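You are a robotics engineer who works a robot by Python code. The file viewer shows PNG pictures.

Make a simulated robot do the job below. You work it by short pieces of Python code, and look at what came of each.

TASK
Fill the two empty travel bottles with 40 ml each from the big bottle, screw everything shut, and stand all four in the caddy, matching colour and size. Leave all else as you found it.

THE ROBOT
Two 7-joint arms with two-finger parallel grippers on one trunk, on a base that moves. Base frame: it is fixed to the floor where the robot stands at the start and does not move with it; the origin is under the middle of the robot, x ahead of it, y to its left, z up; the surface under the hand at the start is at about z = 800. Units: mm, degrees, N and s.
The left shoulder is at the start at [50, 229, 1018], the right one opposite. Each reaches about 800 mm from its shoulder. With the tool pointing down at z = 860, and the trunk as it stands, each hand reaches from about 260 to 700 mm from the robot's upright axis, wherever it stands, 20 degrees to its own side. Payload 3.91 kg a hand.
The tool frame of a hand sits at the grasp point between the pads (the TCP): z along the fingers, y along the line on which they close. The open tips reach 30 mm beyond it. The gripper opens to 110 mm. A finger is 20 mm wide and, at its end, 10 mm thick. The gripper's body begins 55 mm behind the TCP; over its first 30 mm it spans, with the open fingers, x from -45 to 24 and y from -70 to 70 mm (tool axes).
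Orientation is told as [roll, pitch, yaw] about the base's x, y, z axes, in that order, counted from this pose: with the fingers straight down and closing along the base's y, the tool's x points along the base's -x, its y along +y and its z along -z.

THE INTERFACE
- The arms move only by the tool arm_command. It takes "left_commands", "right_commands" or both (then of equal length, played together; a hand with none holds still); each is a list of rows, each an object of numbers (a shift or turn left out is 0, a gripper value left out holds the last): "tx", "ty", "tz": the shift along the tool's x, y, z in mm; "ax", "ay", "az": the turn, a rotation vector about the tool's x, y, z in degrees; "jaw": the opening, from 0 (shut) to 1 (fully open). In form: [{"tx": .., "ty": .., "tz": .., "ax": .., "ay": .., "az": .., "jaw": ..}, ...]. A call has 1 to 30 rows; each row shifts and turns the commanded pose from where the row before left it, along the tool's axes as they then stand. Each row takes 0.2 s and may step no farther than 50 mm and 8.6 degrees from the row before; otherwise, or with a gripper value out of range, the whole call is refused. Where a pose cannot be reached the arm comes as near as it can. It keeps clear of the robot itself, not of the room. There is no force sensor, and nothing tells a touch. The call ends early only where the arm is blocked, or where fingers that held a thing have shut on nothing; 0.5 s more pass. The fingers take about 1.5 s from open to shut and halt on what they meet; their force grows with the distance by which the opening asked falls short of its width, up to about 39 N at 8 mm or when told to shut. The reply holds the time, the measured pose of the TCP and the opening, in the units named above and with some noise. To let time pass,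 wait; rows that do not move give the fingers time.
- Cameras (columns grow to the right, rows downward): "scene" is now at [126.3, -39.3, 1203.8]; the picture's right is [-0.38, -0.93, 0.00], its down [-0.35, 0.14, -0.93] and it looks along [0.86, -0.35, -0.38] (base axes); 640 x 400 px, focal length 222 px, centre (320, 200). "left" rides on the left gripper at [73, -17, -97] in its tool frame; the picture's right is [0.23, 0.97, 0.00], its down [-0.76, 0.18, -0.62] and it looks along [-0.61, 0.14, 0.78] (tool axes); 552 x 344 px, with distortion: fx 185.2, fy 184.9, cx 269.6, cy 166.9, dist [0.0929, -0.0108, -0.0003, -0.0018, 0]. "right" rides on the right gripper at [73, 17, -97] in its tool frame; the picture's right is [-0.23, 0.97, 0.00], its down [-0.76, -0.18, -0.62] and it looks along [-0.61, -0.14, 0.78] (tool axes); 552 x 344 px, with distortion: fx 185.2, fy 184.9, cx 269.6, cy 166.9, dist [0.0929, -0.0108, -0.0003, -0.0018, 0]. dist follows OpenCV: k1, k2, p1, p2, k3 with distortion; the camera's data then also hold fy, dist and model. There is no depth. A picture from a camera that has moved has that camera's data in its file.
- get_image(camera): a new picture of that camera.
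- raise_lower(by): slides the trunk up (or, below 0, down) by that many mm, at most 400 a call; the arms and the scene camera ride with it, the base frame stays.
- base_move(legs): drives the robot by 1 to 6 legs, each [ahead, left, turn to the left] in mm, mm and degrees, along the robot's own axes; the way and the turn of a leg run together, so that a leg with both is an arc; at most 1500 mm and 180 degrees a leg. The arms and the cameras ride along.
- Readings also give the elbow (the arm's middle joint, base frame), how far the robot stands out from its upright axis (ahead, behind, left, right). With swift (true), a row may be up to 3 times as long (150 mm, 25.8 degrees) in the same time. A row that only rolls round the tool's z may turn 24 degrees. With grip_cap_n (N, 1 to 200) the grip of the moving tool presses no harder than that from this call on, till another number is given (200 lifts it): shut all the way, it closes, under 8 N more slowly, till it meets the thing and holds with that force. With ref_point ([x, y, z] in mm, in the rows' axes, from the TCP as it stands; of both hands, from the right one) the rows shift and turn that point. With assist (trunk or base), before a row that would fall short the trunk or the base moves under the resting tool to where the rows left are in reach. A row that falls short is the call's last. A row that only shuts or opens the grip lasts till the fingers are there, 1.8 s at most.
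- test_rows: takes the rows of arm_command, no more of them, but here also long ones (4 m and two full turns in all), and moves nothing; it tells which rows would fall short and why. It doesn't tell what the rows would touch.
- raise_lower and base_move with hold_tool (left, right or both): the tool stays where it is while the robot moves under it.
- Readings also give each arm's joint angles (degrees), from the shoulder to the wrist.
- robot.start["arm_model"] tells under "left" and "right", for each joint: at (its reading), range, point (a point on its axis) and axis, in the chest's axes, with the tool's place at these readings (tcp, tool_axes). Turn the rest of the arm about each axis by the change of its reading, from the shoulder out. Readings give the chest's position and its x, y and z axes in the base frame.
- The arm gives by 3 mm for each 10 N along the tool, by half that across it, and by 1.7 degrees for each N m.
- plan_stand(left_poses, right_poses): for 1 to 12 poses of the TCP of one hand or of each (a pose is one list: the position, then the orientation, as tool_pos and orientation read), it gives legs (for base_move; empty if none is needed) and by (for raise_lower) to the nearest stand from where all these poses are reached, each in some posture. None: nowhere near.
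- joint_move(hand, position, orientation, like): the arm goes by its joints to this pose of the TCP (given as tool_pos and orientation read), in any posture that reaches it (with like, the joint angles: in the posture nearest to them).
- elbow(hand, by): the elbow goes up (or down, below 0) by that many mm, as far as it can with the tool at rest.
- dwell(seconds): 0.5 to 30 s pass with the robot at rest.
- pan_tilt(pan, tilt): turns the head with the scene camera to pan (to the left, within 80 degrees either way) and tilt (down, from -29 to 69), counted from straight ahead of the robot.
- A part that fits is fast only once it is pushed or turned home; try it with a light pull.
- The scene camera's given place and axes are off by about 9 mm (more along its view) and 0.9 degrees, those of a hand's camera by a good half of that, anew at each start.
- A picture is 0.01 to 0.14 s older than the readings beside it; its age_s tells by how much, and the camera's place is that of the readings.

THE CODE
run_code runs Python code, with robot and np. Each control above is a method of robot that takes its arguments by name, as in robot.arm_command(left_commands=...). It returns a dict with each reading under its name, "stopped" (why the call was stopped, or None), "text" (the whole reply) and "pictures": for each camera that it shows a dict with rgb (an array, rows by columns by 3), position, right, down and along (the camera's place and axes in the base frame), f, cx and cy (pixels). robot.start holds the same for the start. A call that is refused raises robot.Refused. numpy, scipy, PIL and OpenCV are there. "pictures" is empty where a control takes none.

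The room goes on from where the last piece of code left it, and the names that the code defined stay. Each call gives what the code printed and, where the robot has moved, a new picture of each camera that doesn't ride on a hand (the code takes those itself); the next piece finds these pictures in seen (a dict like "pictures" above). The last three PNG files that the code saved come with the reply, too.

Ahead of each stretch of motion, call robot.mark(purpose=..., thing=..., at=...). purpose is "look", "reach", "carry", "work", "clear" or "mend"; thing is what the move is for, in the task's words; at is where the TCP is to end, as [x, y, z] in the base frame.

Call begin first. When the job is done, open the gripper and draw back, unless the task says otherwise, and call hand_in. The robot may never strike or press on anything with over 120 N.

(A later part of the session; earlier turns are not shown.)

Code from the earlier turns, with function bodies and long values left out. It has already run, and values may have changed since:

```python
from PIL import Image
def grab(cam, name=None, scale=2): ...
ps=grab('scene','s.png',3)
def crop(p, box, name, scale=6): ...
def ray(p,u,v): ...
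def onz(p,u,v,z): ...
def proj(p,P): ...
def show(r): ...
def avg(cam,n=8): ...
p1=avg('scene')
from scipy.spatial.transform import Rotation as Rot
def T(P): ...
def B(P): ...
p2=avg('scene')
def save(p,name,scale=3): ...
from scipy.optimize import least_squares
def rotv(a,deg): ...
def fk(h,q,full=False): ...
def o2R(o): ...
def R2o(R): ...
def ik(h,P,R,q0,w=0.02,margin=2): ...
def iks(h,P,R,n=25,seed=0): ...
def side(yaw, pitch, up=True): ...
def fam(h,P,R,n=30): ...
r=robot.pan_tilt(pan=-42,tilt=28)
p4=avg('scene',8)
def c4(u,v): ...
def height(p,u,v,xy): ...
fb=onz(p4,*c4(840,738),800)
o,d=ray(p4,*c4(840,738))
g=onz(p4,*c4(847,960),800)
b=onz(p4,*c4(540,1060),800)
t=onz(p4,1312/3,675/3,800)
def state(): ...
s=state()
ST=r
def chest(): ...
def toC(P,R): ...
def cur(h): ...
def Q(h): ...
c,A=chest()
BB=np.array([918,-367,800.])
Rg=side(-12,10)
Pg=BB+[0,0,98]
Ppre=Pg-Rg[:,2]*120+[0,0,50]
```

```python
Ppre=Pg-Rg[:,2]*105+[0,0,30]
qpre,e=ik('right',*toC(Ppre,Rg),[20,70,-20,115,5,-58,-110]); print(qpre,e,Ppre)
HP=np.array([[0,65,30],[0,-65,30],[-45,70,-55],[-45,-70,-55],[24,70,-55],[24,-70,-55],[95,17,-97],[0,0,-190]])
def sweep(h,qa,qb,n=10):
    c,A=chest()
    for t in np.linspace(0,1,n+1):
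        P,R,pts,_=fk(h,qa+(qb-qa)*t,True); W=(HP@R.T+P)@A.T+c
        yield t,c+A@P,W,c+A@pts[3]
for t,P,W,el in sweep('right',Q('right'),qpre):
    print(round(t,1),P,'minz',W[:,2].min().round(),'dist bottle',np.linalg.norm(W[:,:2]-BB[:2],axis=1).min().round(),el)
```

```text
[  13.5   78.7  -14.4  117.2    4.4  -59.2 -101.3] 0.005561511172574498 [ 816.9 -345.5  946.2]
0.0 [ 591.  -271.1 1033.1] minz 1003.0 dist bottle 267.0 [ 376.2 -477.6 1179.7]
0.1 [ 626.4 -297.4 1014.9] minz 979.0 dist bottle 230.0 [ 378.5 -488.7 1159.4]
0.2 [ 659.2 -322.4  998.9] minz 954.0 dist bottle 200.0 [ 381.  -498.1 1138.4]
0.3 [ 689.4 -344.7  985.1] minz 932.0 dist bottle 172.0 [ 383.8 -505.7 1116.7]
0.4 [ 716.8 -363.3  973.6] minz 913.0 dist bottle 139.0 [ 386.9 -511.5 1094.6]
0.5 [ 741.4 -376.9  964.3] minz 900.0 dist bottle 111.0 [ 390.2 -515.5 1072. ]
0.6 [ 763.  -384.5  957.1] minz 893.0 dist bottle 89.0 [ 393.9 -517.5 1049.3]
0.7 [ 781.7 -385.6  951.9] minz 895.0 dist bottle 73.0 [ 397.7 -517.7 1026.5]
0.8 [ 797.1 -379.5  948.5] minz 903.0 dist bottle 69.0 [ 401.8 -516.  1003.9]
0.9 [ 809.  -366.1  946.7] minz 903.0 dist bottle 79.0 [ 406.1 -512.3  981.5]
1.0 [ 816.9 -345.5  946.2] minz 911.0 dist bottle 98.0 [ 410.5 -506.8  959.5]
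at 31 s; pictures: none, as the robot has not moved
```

```python
Ppre=Pg-Rg[:,2]*112+[0,0,30]
qpre,e=ik('right',*toC(Ppre,Rg),[20,66,-18,115,5,-58,-112]); print(qpre)
robot.mark(purpose='reach',thing='big bottle',at=Pg.tolist())
ST=robot.joint_move(hand='right',position=Ppre.tolist(),orientation=R2o(Rg).tolist(),like=qpre.tolist())
show(ST)
pr=avg('right',6); save(pr,'r.png'); p5=avg('scene',6); crop(p5,(230,110,450,270),'c.png',7)
```

```text
[   7.6   76.    -6.7  118.8    4.5  -60.3 -104.8]
None
t: 34.5
left_tool_pos: [605.6, 131.9, 1103.1]
left_orientation: [0.0, 0.0, 16.2]
left_finger_gap: 109.8
left_joint angles: [116.3, 10.5, -76.2, 69.5, 109.8, -115.3, 66.8]
left_elbow: [423.9, 327.8, 1160.3]
right_tool_pos: [812.0, -343.7, 947.5]
right_orientation: [-0.3, 80.1, 167.8]
right_finger_gap: 110.2
right_joint angles: [8.7, 79.2, -9.5, 118.9, 4.7, -59.8, -101.3]
right_elbow: [408.2, -508.1, 960.4]
trunk travel left (down, up): [-238.0, 265.0]
robot x, y, heading: [182.3, -20.0, 16.1]
stands out: [571.0, 295.0, 335.0, 600.0]
chest position: [183.3, -17.0, 1017.6]
chest axes: [[0.9608, 0.2771, 0.0], [-0.2771, 0.9608, 0.0], [0.0, 0.0, 1.0]]
head pan, tilt: [-41.9, 27.9]
at 34 s; pictures: scene, r.png, c.png
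```

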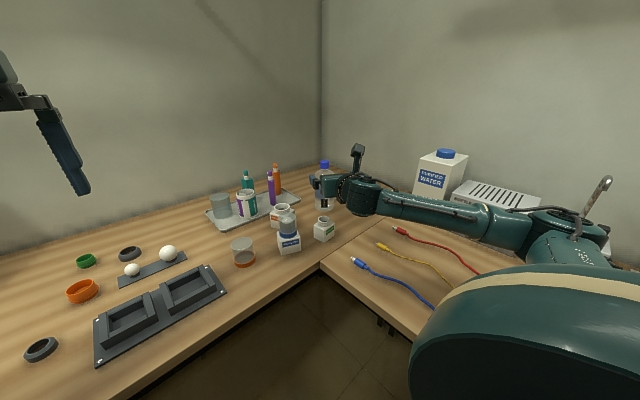

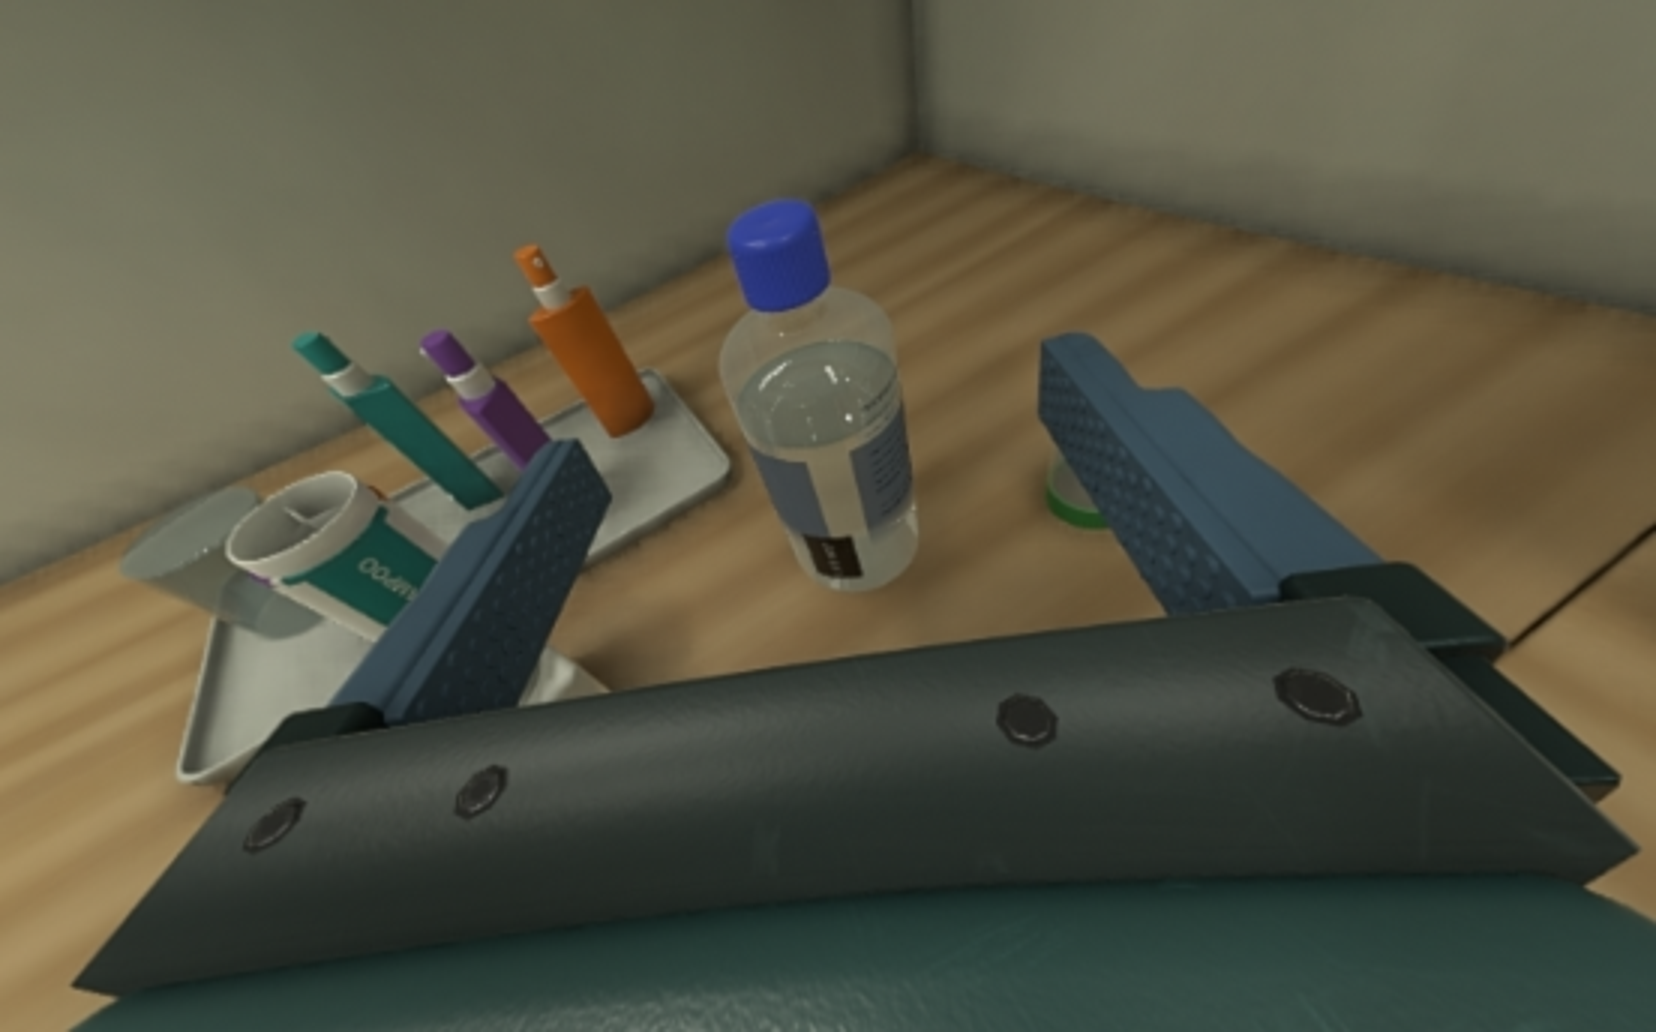

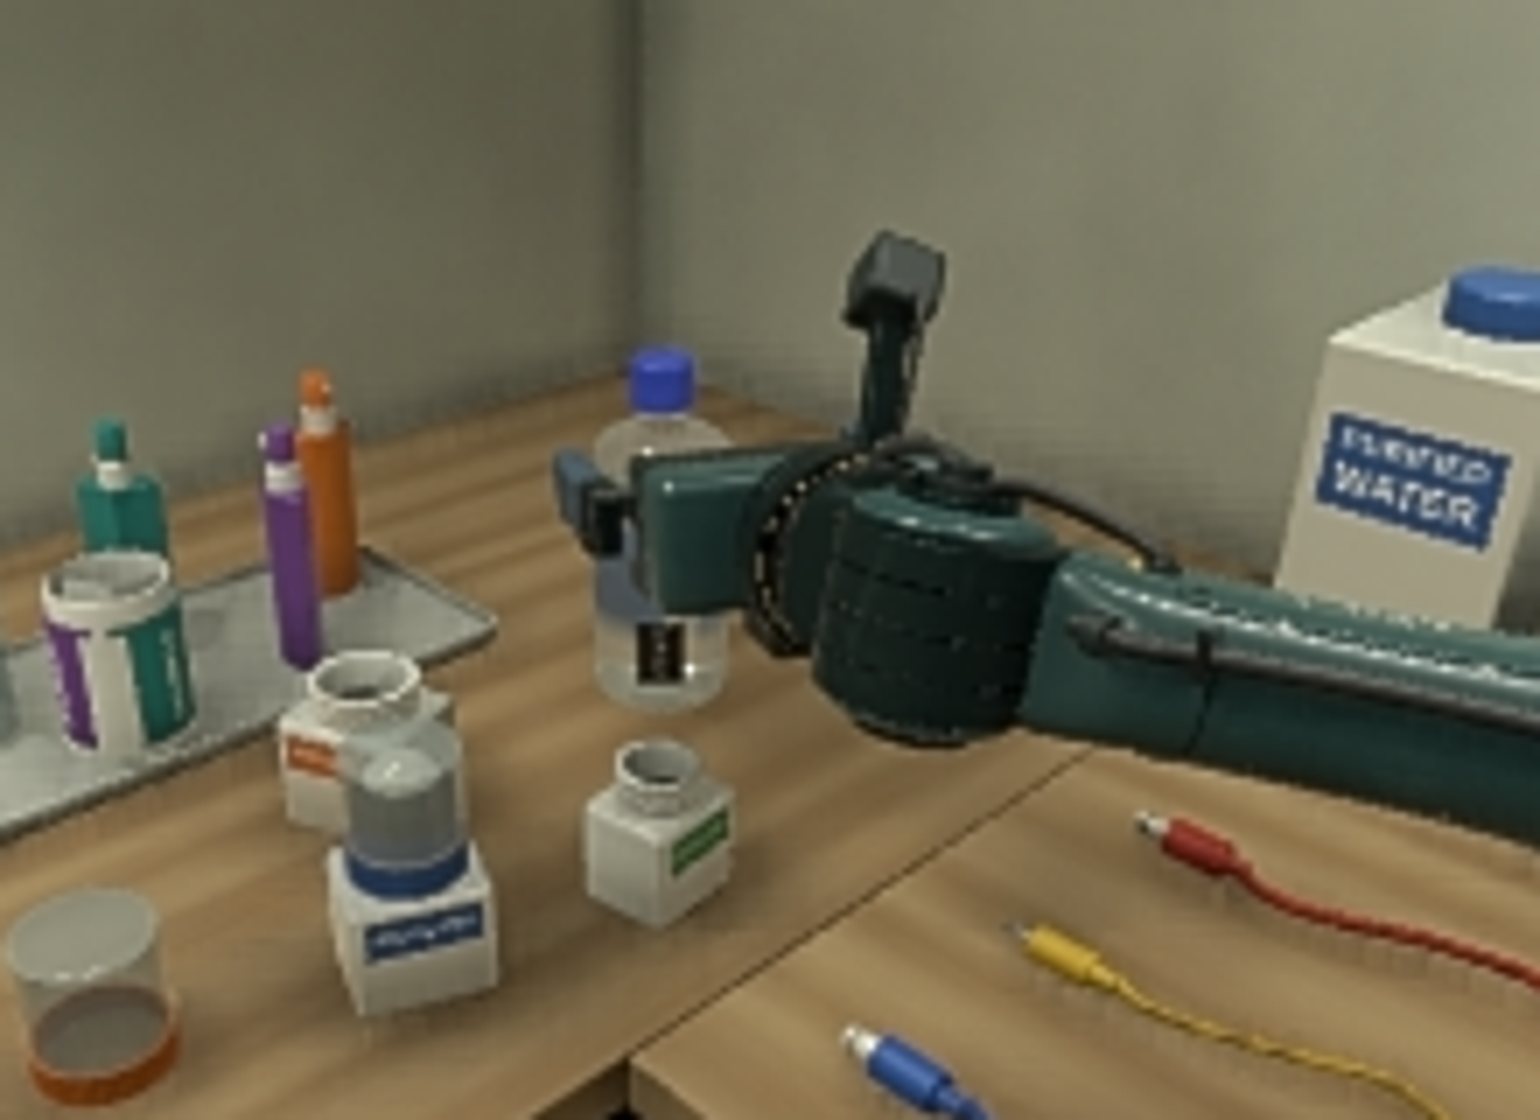

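```python
from PIL import ImageDraw
def circ(C,r,R=np.eye(3),n=60):
    t=np.linspace(0,2*np.pi,n+1); return np.array(C,float)+r*(np.outer(np.cos(t),R[:,0])+np.outer(np.sin(t),R[:,1]))
OFF=0.0
def over(p,curves,box,name,scale=6,gain=1.0):
    a=np.clip(p.get('rgbf',p['rgb'].astype(float))*gain,0,255).astype(np.uint8)
    im=Image.fromarray(a).crop(box); im=im.resize((im.width*scale,im.height*scale),Image.BICUBIC); d=ImageDraw.Draw(im)
    for cu in curves:
        uv=(proj(p,cu)+OFF-np.array(box[:2]))*scale
        d.line([tuple(x) for x in uv],fill=(255,0,0),width=1)
    im.save(name)
def fingers(h,gap):
    P,R=cur(h); return [np.array([[10,s*gap/2,-45],[10,s*gap/2,30],[-10,s*gap/2,30],[-10,s*gap/2,-45]])@R.T+P for s in(1,-1)]
over(pr,[circ(BB+[0,0,z],r_) for z,r_ in[(0,32.5),(126,32.5),(169,15),(146,15)]]+fingers('right',110),(0,30,552,344),'r.png',3,1.4)
P,R=cur('right'); print(R.T@(pr['position']-P),[np.round(R.T@pr[k]*1000) for k in('right','down','along')])
over(pr,[],(220,55,330,205),'c.png',9,1.4)
```

```text
[ 74.9  18.2 -97.3] [array([-228.,  974.,   -0.]), array([-761., -178., -624.]), array([-608., -142.,  781.])]
at 34 s; pictures: r.png, c.png
```

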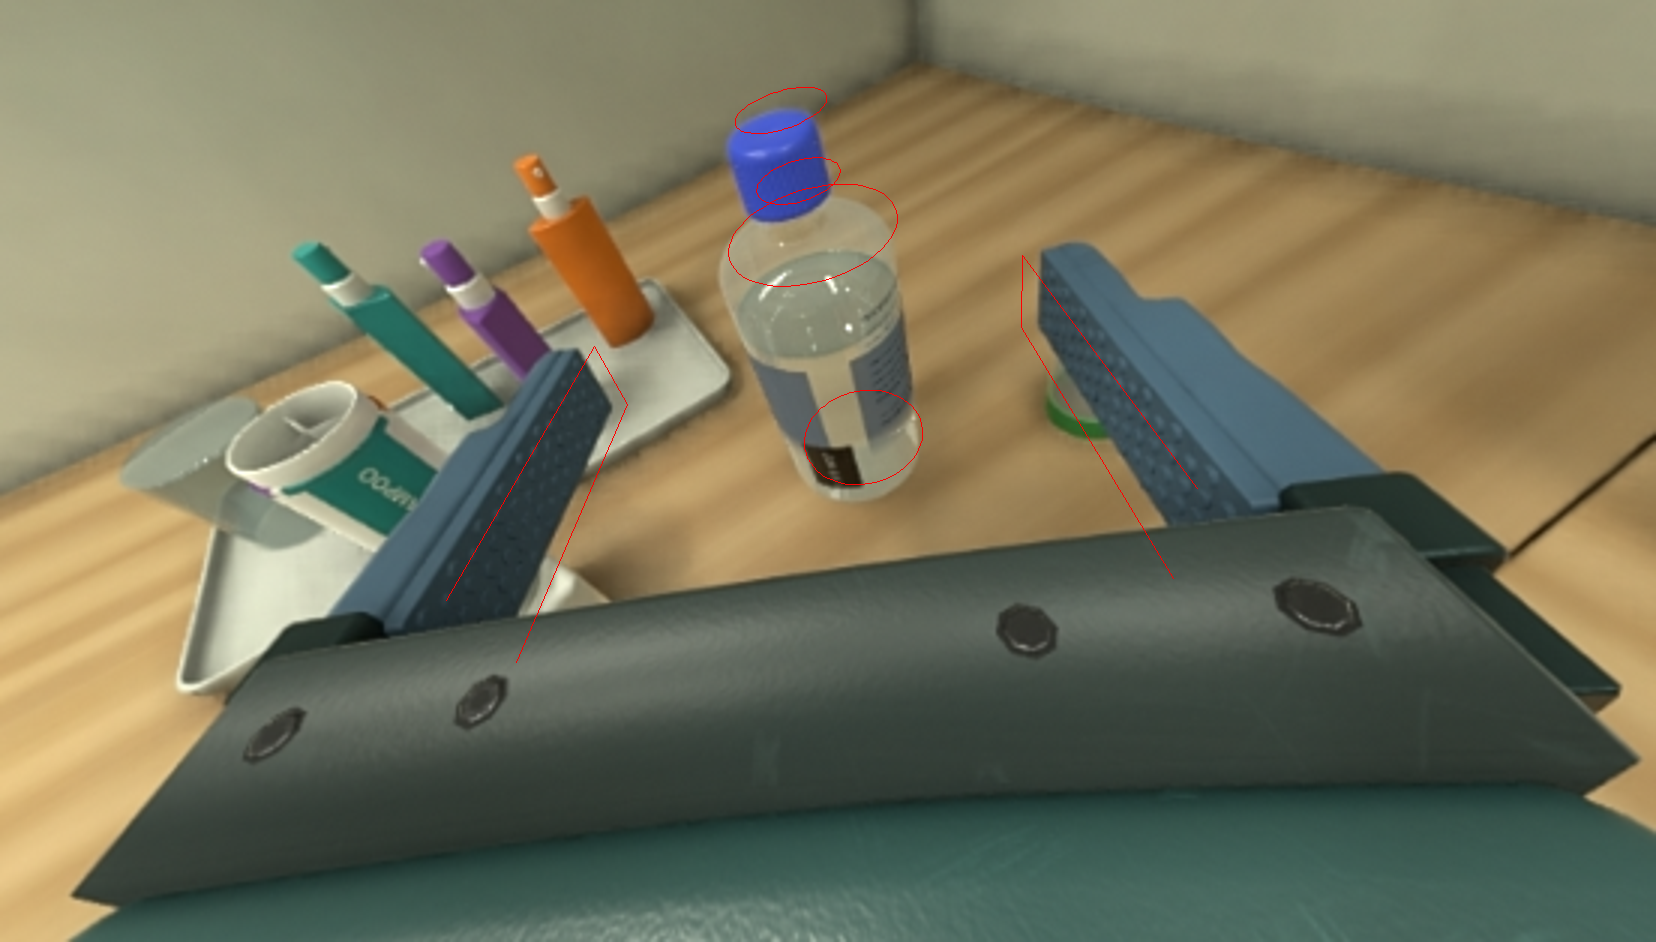

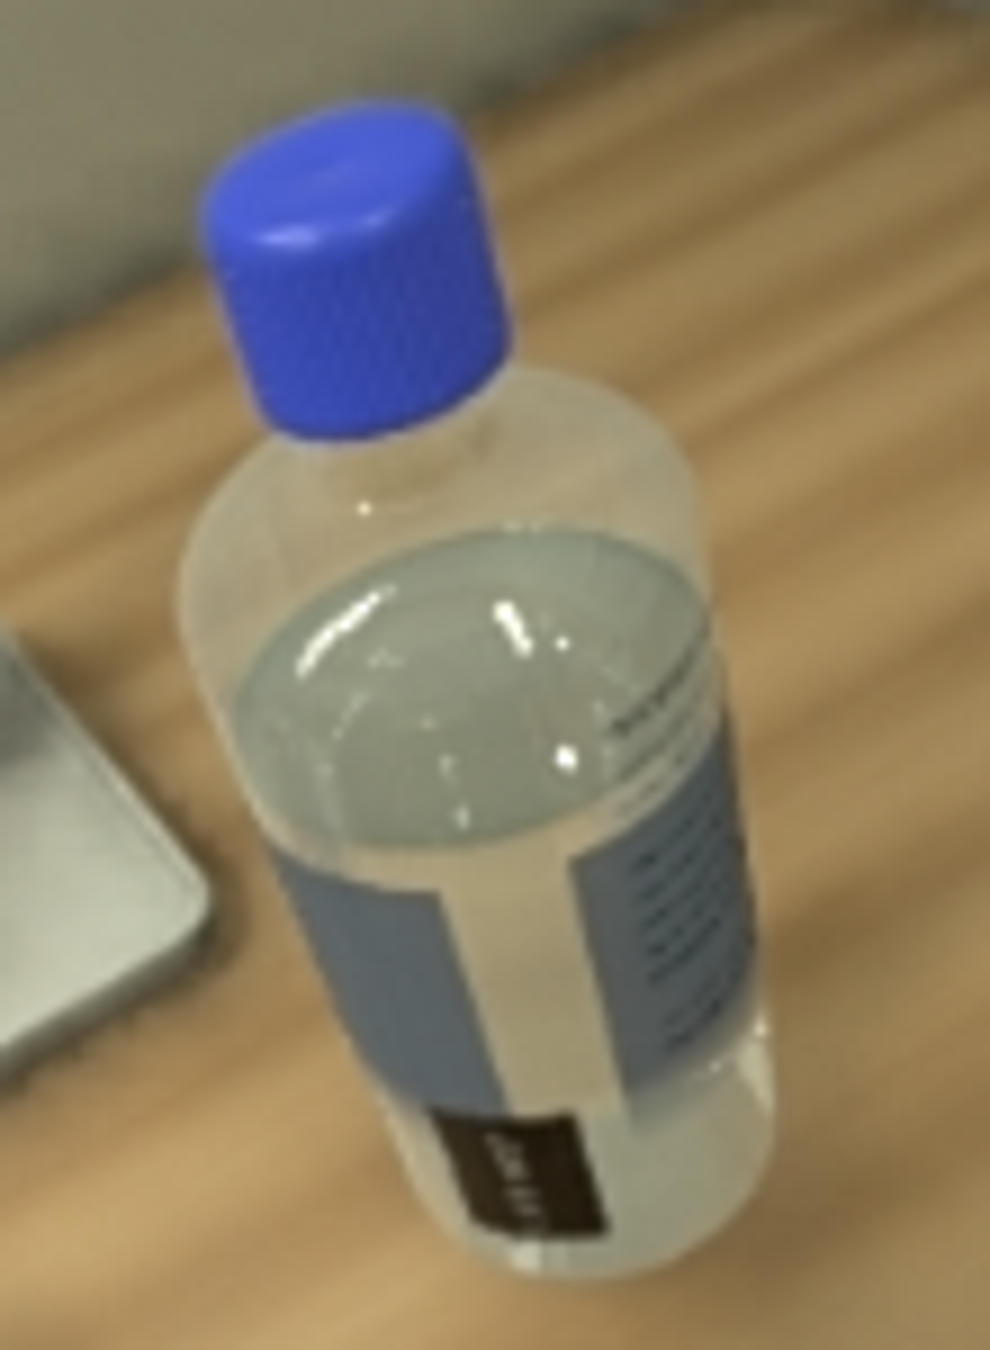

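```python
def fitcirc(p,pts,z=None,r=None,x0=None):
    def f(x):
        zz=z if z is not None else x[2]; rr=r if r is not None else x[2]
        return [np.linalg.norm(onz(p,u,v,zz)[:2]-x[:2])-rr for u,v in pts]
    s=least_squares(f,x0); return s.x,np.abs(s.fun).max()
def cv(box,sc,pts): return [(box[0]+u/sc,box[1]+v/sc) for u,v in pts]
lev=cv((220,55),9,[(233,720),(300,620),(400,560),(530,528),(650,555),(712,630),(680,740),(570,815),(430,848),(300,825),(250,775)])
for r_ in (30,31,32,33): print(r_,fitcirc(pr,lev,r=r_,x0=[915,-365,895]))
bot=cv((220,55),9,[(430,1205),(500,1262),(590,1281),(690,1255),(755,1195),(778,1130)])
print(fitcirc(pr,bot,z=803,x0=[915,-365,32]))
st0=robot.start
CAM={}
for h in('left','right'):
    p=st0['pictures'][h]; R=o2R(st0[h+'_orientation']); P=np.array(st0[h+'_tool_pos'])
    print(h,np.round(R.T@(p['position']-P),2))
for i in range(3): print(robot.get_image(camera='right')['pictures']['right']['position'])
t=robot.test_rows(right_commands=[{'tz':50}]); print(t)
```

```text
30 (array([ 895. , -360.2,  912.1]), np.float64(0.7365807252898264))
31 (array([ 900.6, -360.7,  907.9]), np.float64(0.7611334137689703))
32 (array([ 906.2, -361.2,  903.7]), np.float64(0.7856861057975095))
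33 (array([ 911.8, -361.7,  899.5]), np.float64(0.8102387963636914))
(array([ 906.9, -361.7,   32.1]), np.float64(0.536157984996116))
left [ 73.2 -15.7 -97.4]
right [ 73.8  16.1 -99.6]
[ 727.  -344.5 1038. ]
[ 727.  -344.5 1038. ]
[ 727.  -344.5 1038. ]
{'stopped': None, 'text': 'every row is in reach', 'every row is in reach': '', 'pictures': {}}
at 34 s; pictures: scene
```

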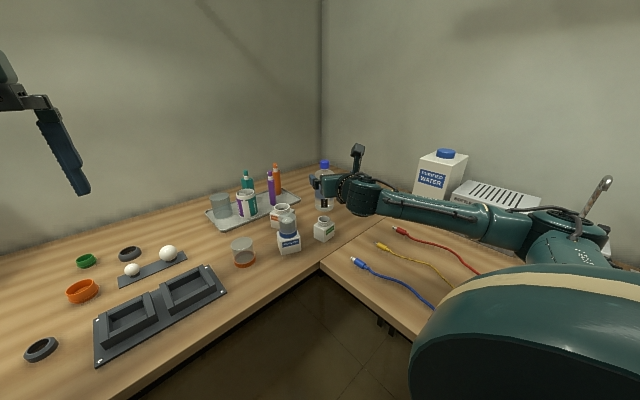

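```python
EXT={}
for h,sg in(('left',-1),('right',1)):
    al=np.array([-0.6082,-0.1416*sg,0.781]); al/=np.linalg.norm(al); rt=np.array([-0.2268*sg,0.974,0]); rt-=al*(al@rt); rt/=np.linalg.norm(rt)
    EXT[h]=[np.array([73,17.*sg,-97]),np.c_[rt,np.cross(al,rt),al]]
EXT0={h:[x.copy() for x in EXT[h]] for h in EXT}
def setcam(p,ext=None):
    e=ext or EXT[p['hand']]; P,R=p['tool']; p['position']=P+R@e[0]; M=R@e[1]
    p['right'],p['down'],p['along']=M[:,0],M[:,1],M[:,2]; return p
def hcam(h,n=4):
    p=avg(h,n); p['hand']=h; p['tool']=cur(h); p['gap']=ST[h+'_finger_gap']; p['st']=ST; return setcam(p)
CMD={h:cur(h) for h in('left','right')}
def mkrows(h,wps,step=25,rstep=6,start=None):
    # wps: list of (P,R[,jaw_mm[,n]])
    P,R=start or CMD[h]; rows=[]
    for w in wps:
        P1=np.array(w[0],float); R1=w[1] if w[1] is not None else R; jaw=w[2] if len(w)>2 else None
        rv=Rot.from_matrix(R.T@R1).as_rotvec(degrees=True)
        n=w[3] if len(w)>3 else max(1,int(np.ceil(max(np.linalg.norm(P1-P)/step,np.linalg.norm(rv)/rstep))))
        dP=(P1-P)/n; dR=Rot.from_rotvec(rv/n,degrees=True).as_matrix()
        for i in range(n):
            t=R.T@dP; row=dict(zip(('tx','ty','tz','ax','ay','az'),map(float,np.r_[t,rv/n])))
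            if jaw is not None: row['jaw']=float(jaw/110)
            rows.append(row); P=P+dP; R=R@dR
    return rows,(P,R)
def rep(hs=('left','right')):
    for h in hs:
        P,R=cur(h); print(h,'T',T(P),'err',T(P-CMD[h][0]),T(Rot.from_matrix(R@CMD[h][1].T).as_rotvec(degrees=True)),'gap',ST[h+'_finger_gap'],'q',Q(h),'elb',T(ST[h+'_elbow']))
def go(left=None,right=None,step=25,rstep=6,test=True,quiet=False,**kw):
    global ST
    rows={};ends={}
    for h,w in(('left',left),('right',right)):
        if w: rows[h],ends[h]=mkrows(h,w,step,rstep)
    n=max(len(v) for v in rows.values())
    for v in rows.values(): v+=[{'tx':0.0} for _ in range(n-len(v))]
    for i in range(0,n,30):
        a={h+'_commands':v[i:i+30] for h,v in rows.items()}
        if test:
            t=robot.test_rows(**a)
            if 'every row is in reach' not in t['text'] or 'short' in t['text']:
                print('TEST',i,t['text'])
                if i: CMD.update({h:cur(h) for h in rows})
                return False
        ST=robot.arm_command(**a,**kw)
        if ST['stopped']:
            print('STOPPED',ST['text']); CMD.update({h:cur(h) for h in rows}); return False
    CMD.update(ends)
    if not quiet: rep(rows.keys())
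    return True
pr0=hcam('right')
BB=np.array([907,-361.5,800.]); Pg=BB+[0,0,98]-Rg[:,2]*4
go(right=[(Pg-Rg[:,2]*55+[0,0,5],Rg),(Pg-Rg[:,2]*10,Rg),(Pg,Rg)],step=20)
print(ST['text'],ST['pictures'].keys())
pr1=hcam('right')
over(pr1,[circ(BB+[0,0,z],r_) for z,r_ in[(0,32),(103.5,32),(167,15)]]+fingers('right',110),(0,0,552,344),'r.png',3,1.4)
```

```text
right T [-757.   608.8  899.4] err [ 1.3 -0.2  0.7] [-0.2 -0.   0.1] gap 110.2 q [  27.6   61.5  -22.1   94.6   -0.7  -46.8 -113.5] elb [-301.8  570.6  889.9]
t: 36.2
left_tool_pos: [605.7, 132.0, 1103.0]
left_orientation: [0.0, 0.0, 16.2]
left_finger_gap: 109.8
left_joint angles: [116.3, 10.5, -76.2, 69.5, 109.8, -115.2, 66.8]
left_elbow: [423.9, 327.8, 1160.3]
right_tool_pos: [901.9, -360.9, 899.4]
right_orientation: [-1.0, 79.9, 167.1]
right_finger_gap: 110.2
right_joint angles: [27.6, 61.5, -22.1, 94.6, -0.7, -46.8, -113.5]
right_elbow: [455.4, -457.4, 889.9]
right joints allow a turn about the tool's z of: [360.0, -80.0]
trunk travel left (down, up): [-238.0, 265.0]
robot x, y, heading: [182.3, -20.0, 16.1]
stands out: [653.0, 295.0, 335.0, 600.0]
chest position: [183.4, -17.0, 1017.6]
chest axes: [[0.9609, 0.2771, 0.0], [-0.2771, 0.9609, 0.0], [0.0, 0.0, 1.0]]
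head pan, tilt: [-41.9, 27.9] dict_keys([])
at 36 s; pictures: scene, r.png
```

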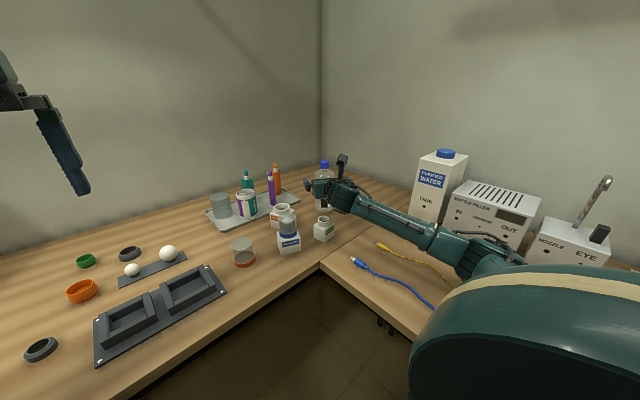

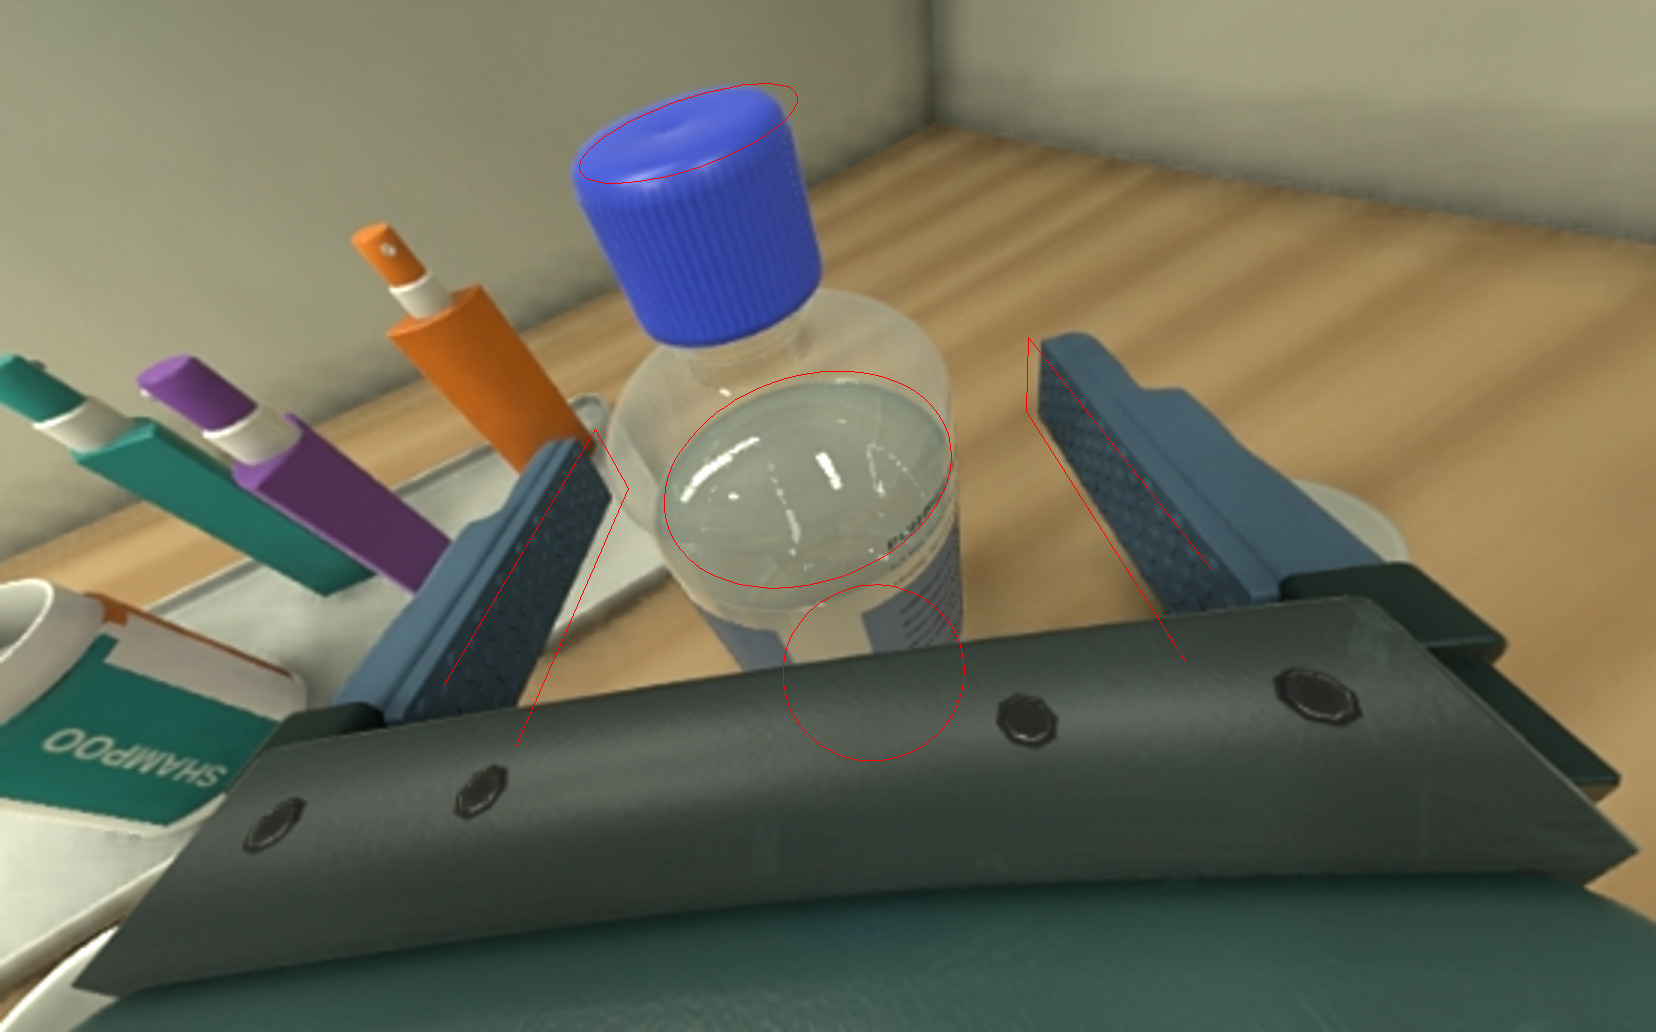

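```python
go(right=[(Pg,Rg,0)])
HOME=cur('right'); HOMEST=ST
pr2=hcam('right')
over(pr2,fingers('right',ST['right_finger_gap']),(100,0,450,260),'r.png',4,1.4)
qq=Q('right')
hd=ST['robot x, y, heading'][2]; c,A=chest()
Pc=c+A@[440,-230,-20]; Rc=side(hd+25,10)
wp=[(Pg+[0,0,15],Rg),(Pg-Rg[:,2]*20+[0,0,70],Rg),(Pg-Rg[:,2]*75+[0,0,105],side(-6,10)),(Pc,Rc)]
print(robot.test_rows(right_commands=mkrows('right',wp)[0])['text'],len(mkrows('right',wp)[0]),Pc)
for w in wp:
    qq,e=ik('right',*toC(*w[:2]),qq); print(qq,e)
```

```text
right T [-756.8  609.2  899.4] err [1.5 0.2 0.7] [-0.  -0.1  0.3] gap 63.0 q [  27.7   61.7  -22.3   94.6   -0.6  -46.8 -113.7] elb [-301.8  570.6  889.9]
every row is in reach 19 [ 669.8 -116.1  997.6]
[  29.7   62.2  -22.5   94.8    1.5  -47.8 -115.4] 0.000751450576282219
[  33.6   66.9  -21.3  101.5    9.8  -54.6 -119.8] 0.0023872659465940045
[  28.5   84.1  -18.9  113.9   21.   -52.4 -112.2] 0.007183682105285582
[  25.7   86.5  -21.1  142.    30.3  -32.1 -117.3] 1.637982644351136
at 38 s; pictures: scene, r.png
```

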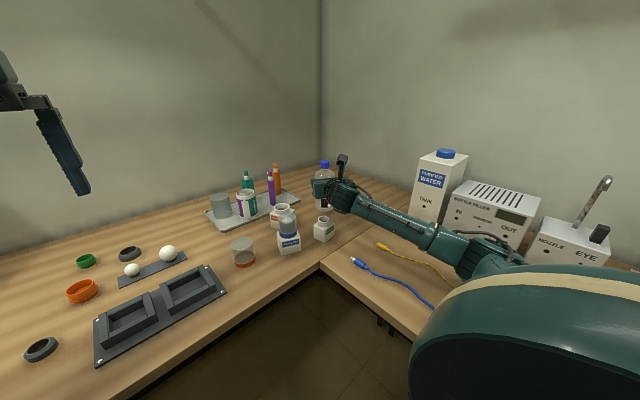

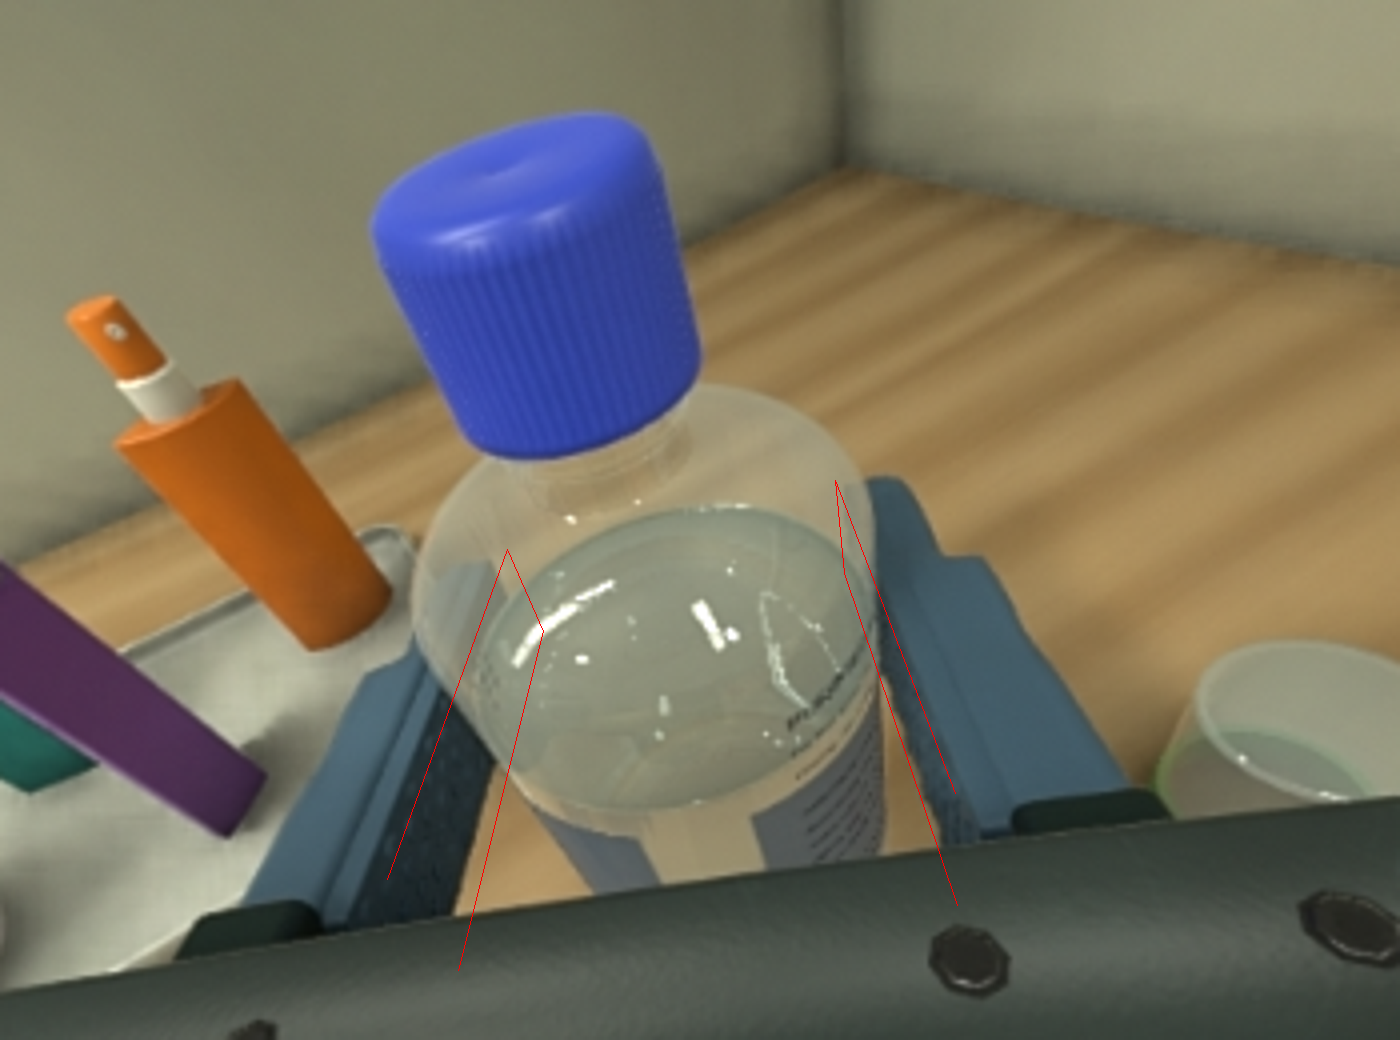

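```python
Pc=c+A@[460,-170,-25]; Rc=side(hd+35,10)
wp[-1]=(Pc,Rc)
robot.mark(purpose='carry',thing='big bottle',at=B([1200,110,865]).tolist())
ok=go(right=wp,step=28)
print(ST['right_elbow'],ST['stands out'])
pr3=hcam('right'); save(pr3,'r.png',2)
if ok and ST['right_elbow'][2]>900 and ST['right_finger_gap']>55:
    ST=robot.base_move(legs=[[-200,150,0],[0,0,180],[600,200,0]])
    print(ST['stopped'],T([*ST['robot x, y, heading'][:2],0]),ST['robot x, y, heading'])
    ST=robot.pan_tilt(pan=10,tilt=50)
    CMD={h:cur(h) for h in('left','right')}
    p6=avg('scene',2); save(p6,'s.png')
```

```text
right T [-626.4  248.4  990.5] err [ 1.1  1.2 -2.1] [ 0.  -0.1  0.1] gap 63.0 q [  37.5   66.6  -30.   137.2   43.5  -38.4 -141.6] elb [-307.   581.5  925.9]
[463.6, -466.3, 925.9] [509.0, 295.0, 335.0, 581.0]
None [634.  102.8   0. ] [-576.2, -283.7, -164.0]
at 56 s; pictures: scene, r.png, s.png
```

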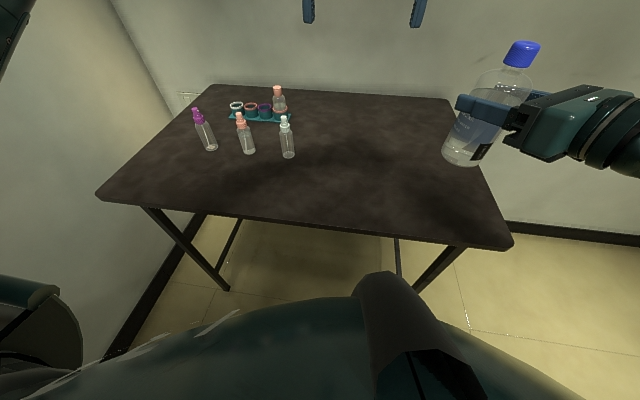

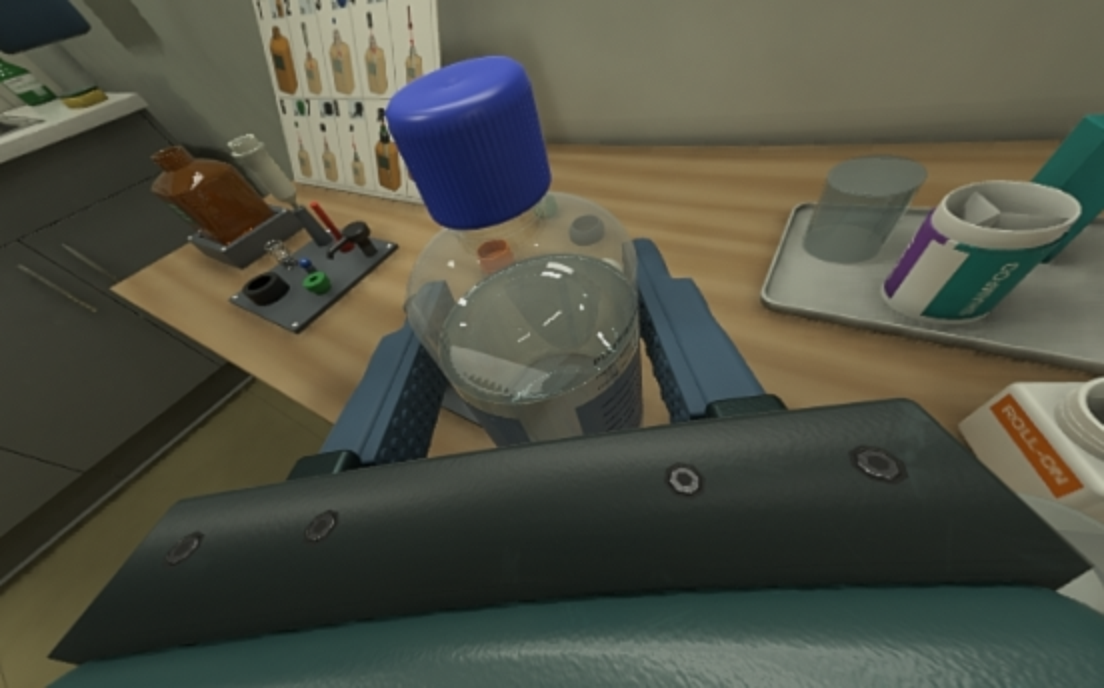

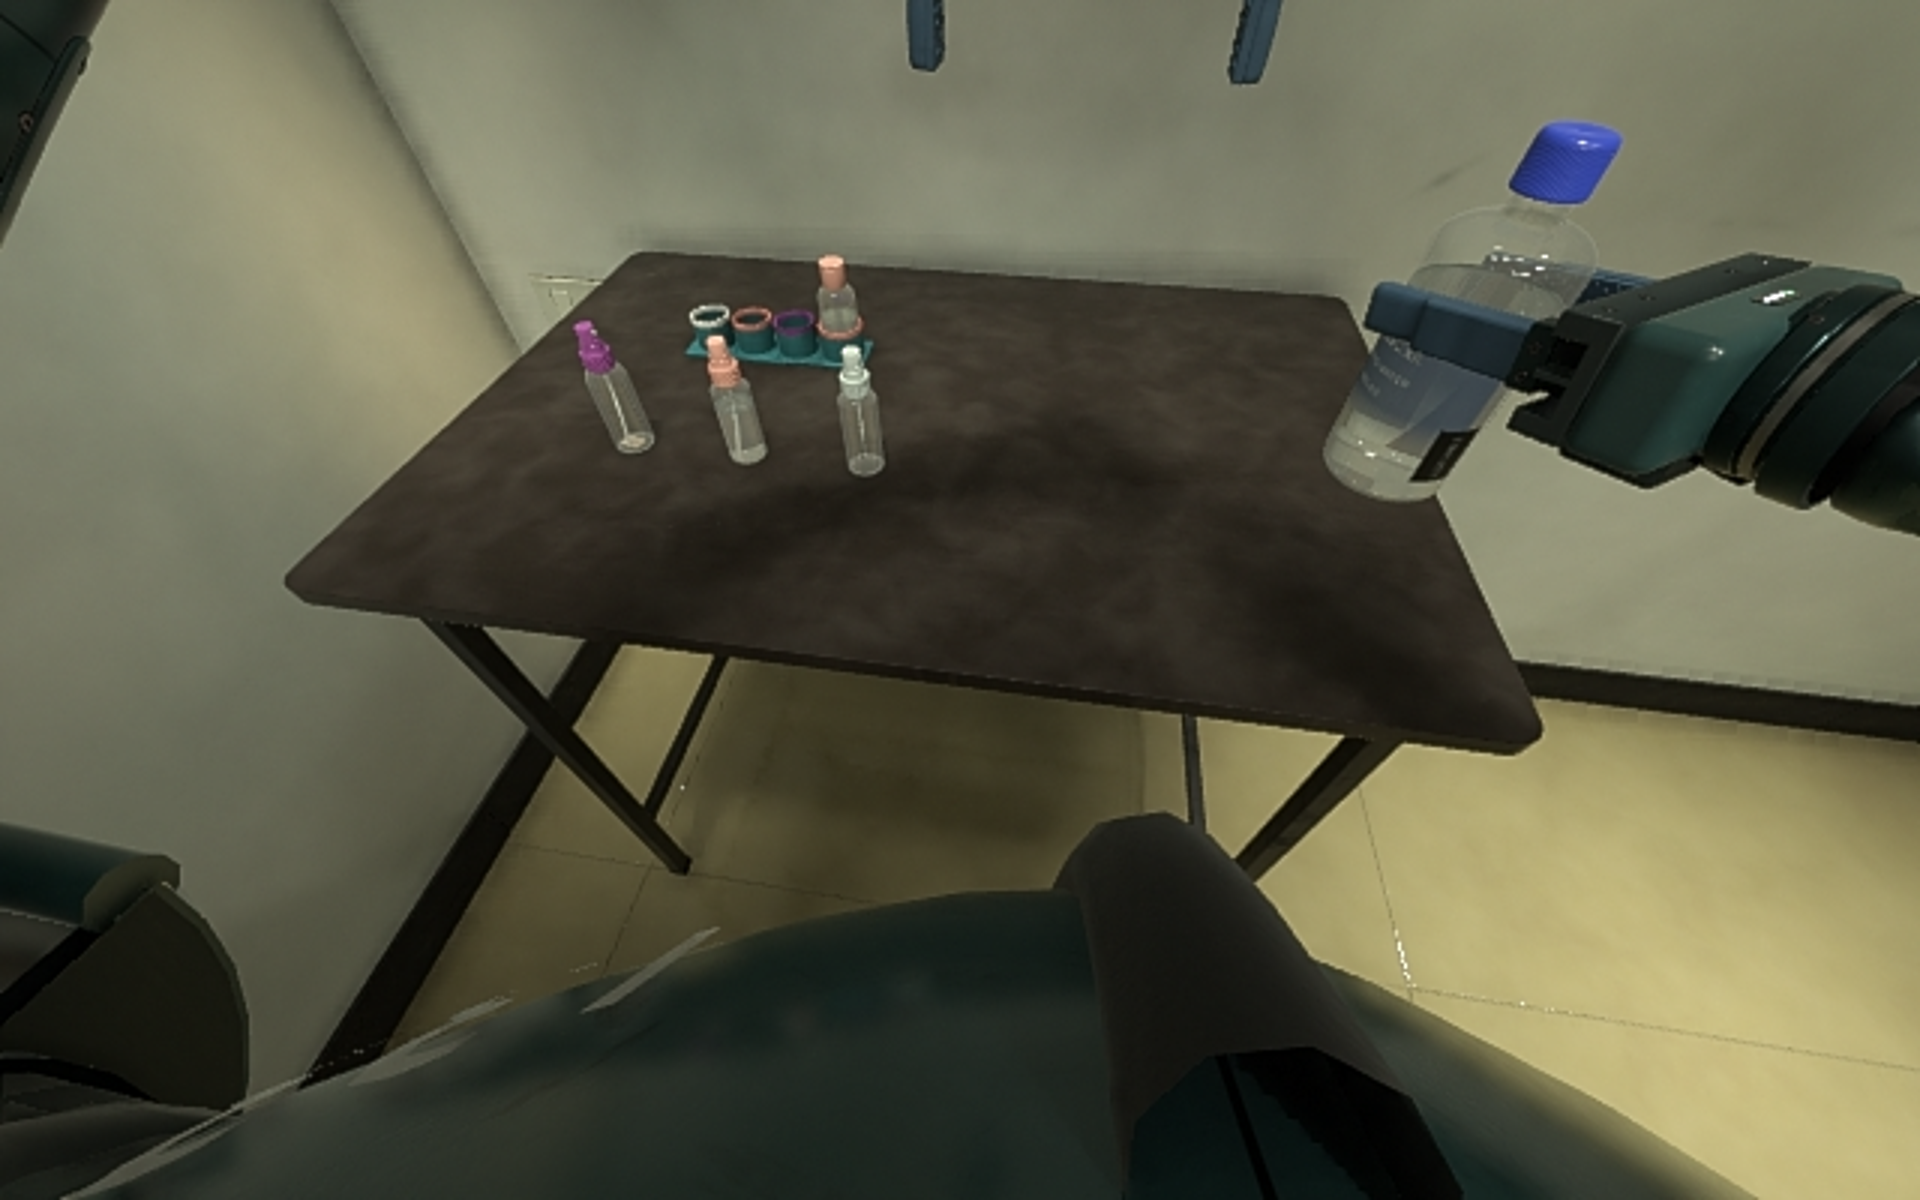

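```python
def tri(obs):
    A=np.zeros((3,3)); b=np.zeros(3)
    for p,u,v in obs:
        o,d=ray(p,u,v); M=np.eye(3)-np.outer(d,d); A+=M; b+=M@o
    X=np.linalg.solve(A,b); return X,[np.round(proj(p,X)[0]-[u,v],1) for p,u,v in obs]
crop(p6,(180,75,305,170),'c.png',12)
print('leg',T(onz(p6,683/3,873/3,0)))
for n,a,b_,c_ in (('FL',(387,623),(172,903),(283,585)),('FR',(1025,618),(1343,903),(1550,742)),('BL',(590,502),(573,588),(636,252)),('BR',(998,500),(1147,588),(1343,297))):
    X,e=tri([(p1,a[0]/3,a[1]/3),(p2,b_[0]/3,b_[1]/3),(p6,c_[0]/3,c_[1]/3)]); print(n,T(X),e)
pl6=hcam('left'); pr6=hcam('right'); save(pl6,'l.png',2); save(pr6,'r.png',3)
```

```text
leg [1043.9  636.3    0. ]
FL [1001.5  682.8  771.2] [array([-0.5, -0. ]), array([ 1.7, -1.6]), array([-0.1,  1.3])]
FR [1004.4 -220.4  770.5] [array([ 0.1, -0.1]), array([ 0.4, -1.8]), array([-1.9,  2. ])]
BL [1612.5  696.2  764.5] [array([-0.5, -0.2]), array([ 0.9, -0.7]), array([-0. ,  1.1])]
BR [1622.7 -224.3  762.2] [array([ 0.1, -0.2]), array([-0., -1.]), array([-0.8,  1.9])]
at 56 s; pictures: c.png, l.png, r.png
```

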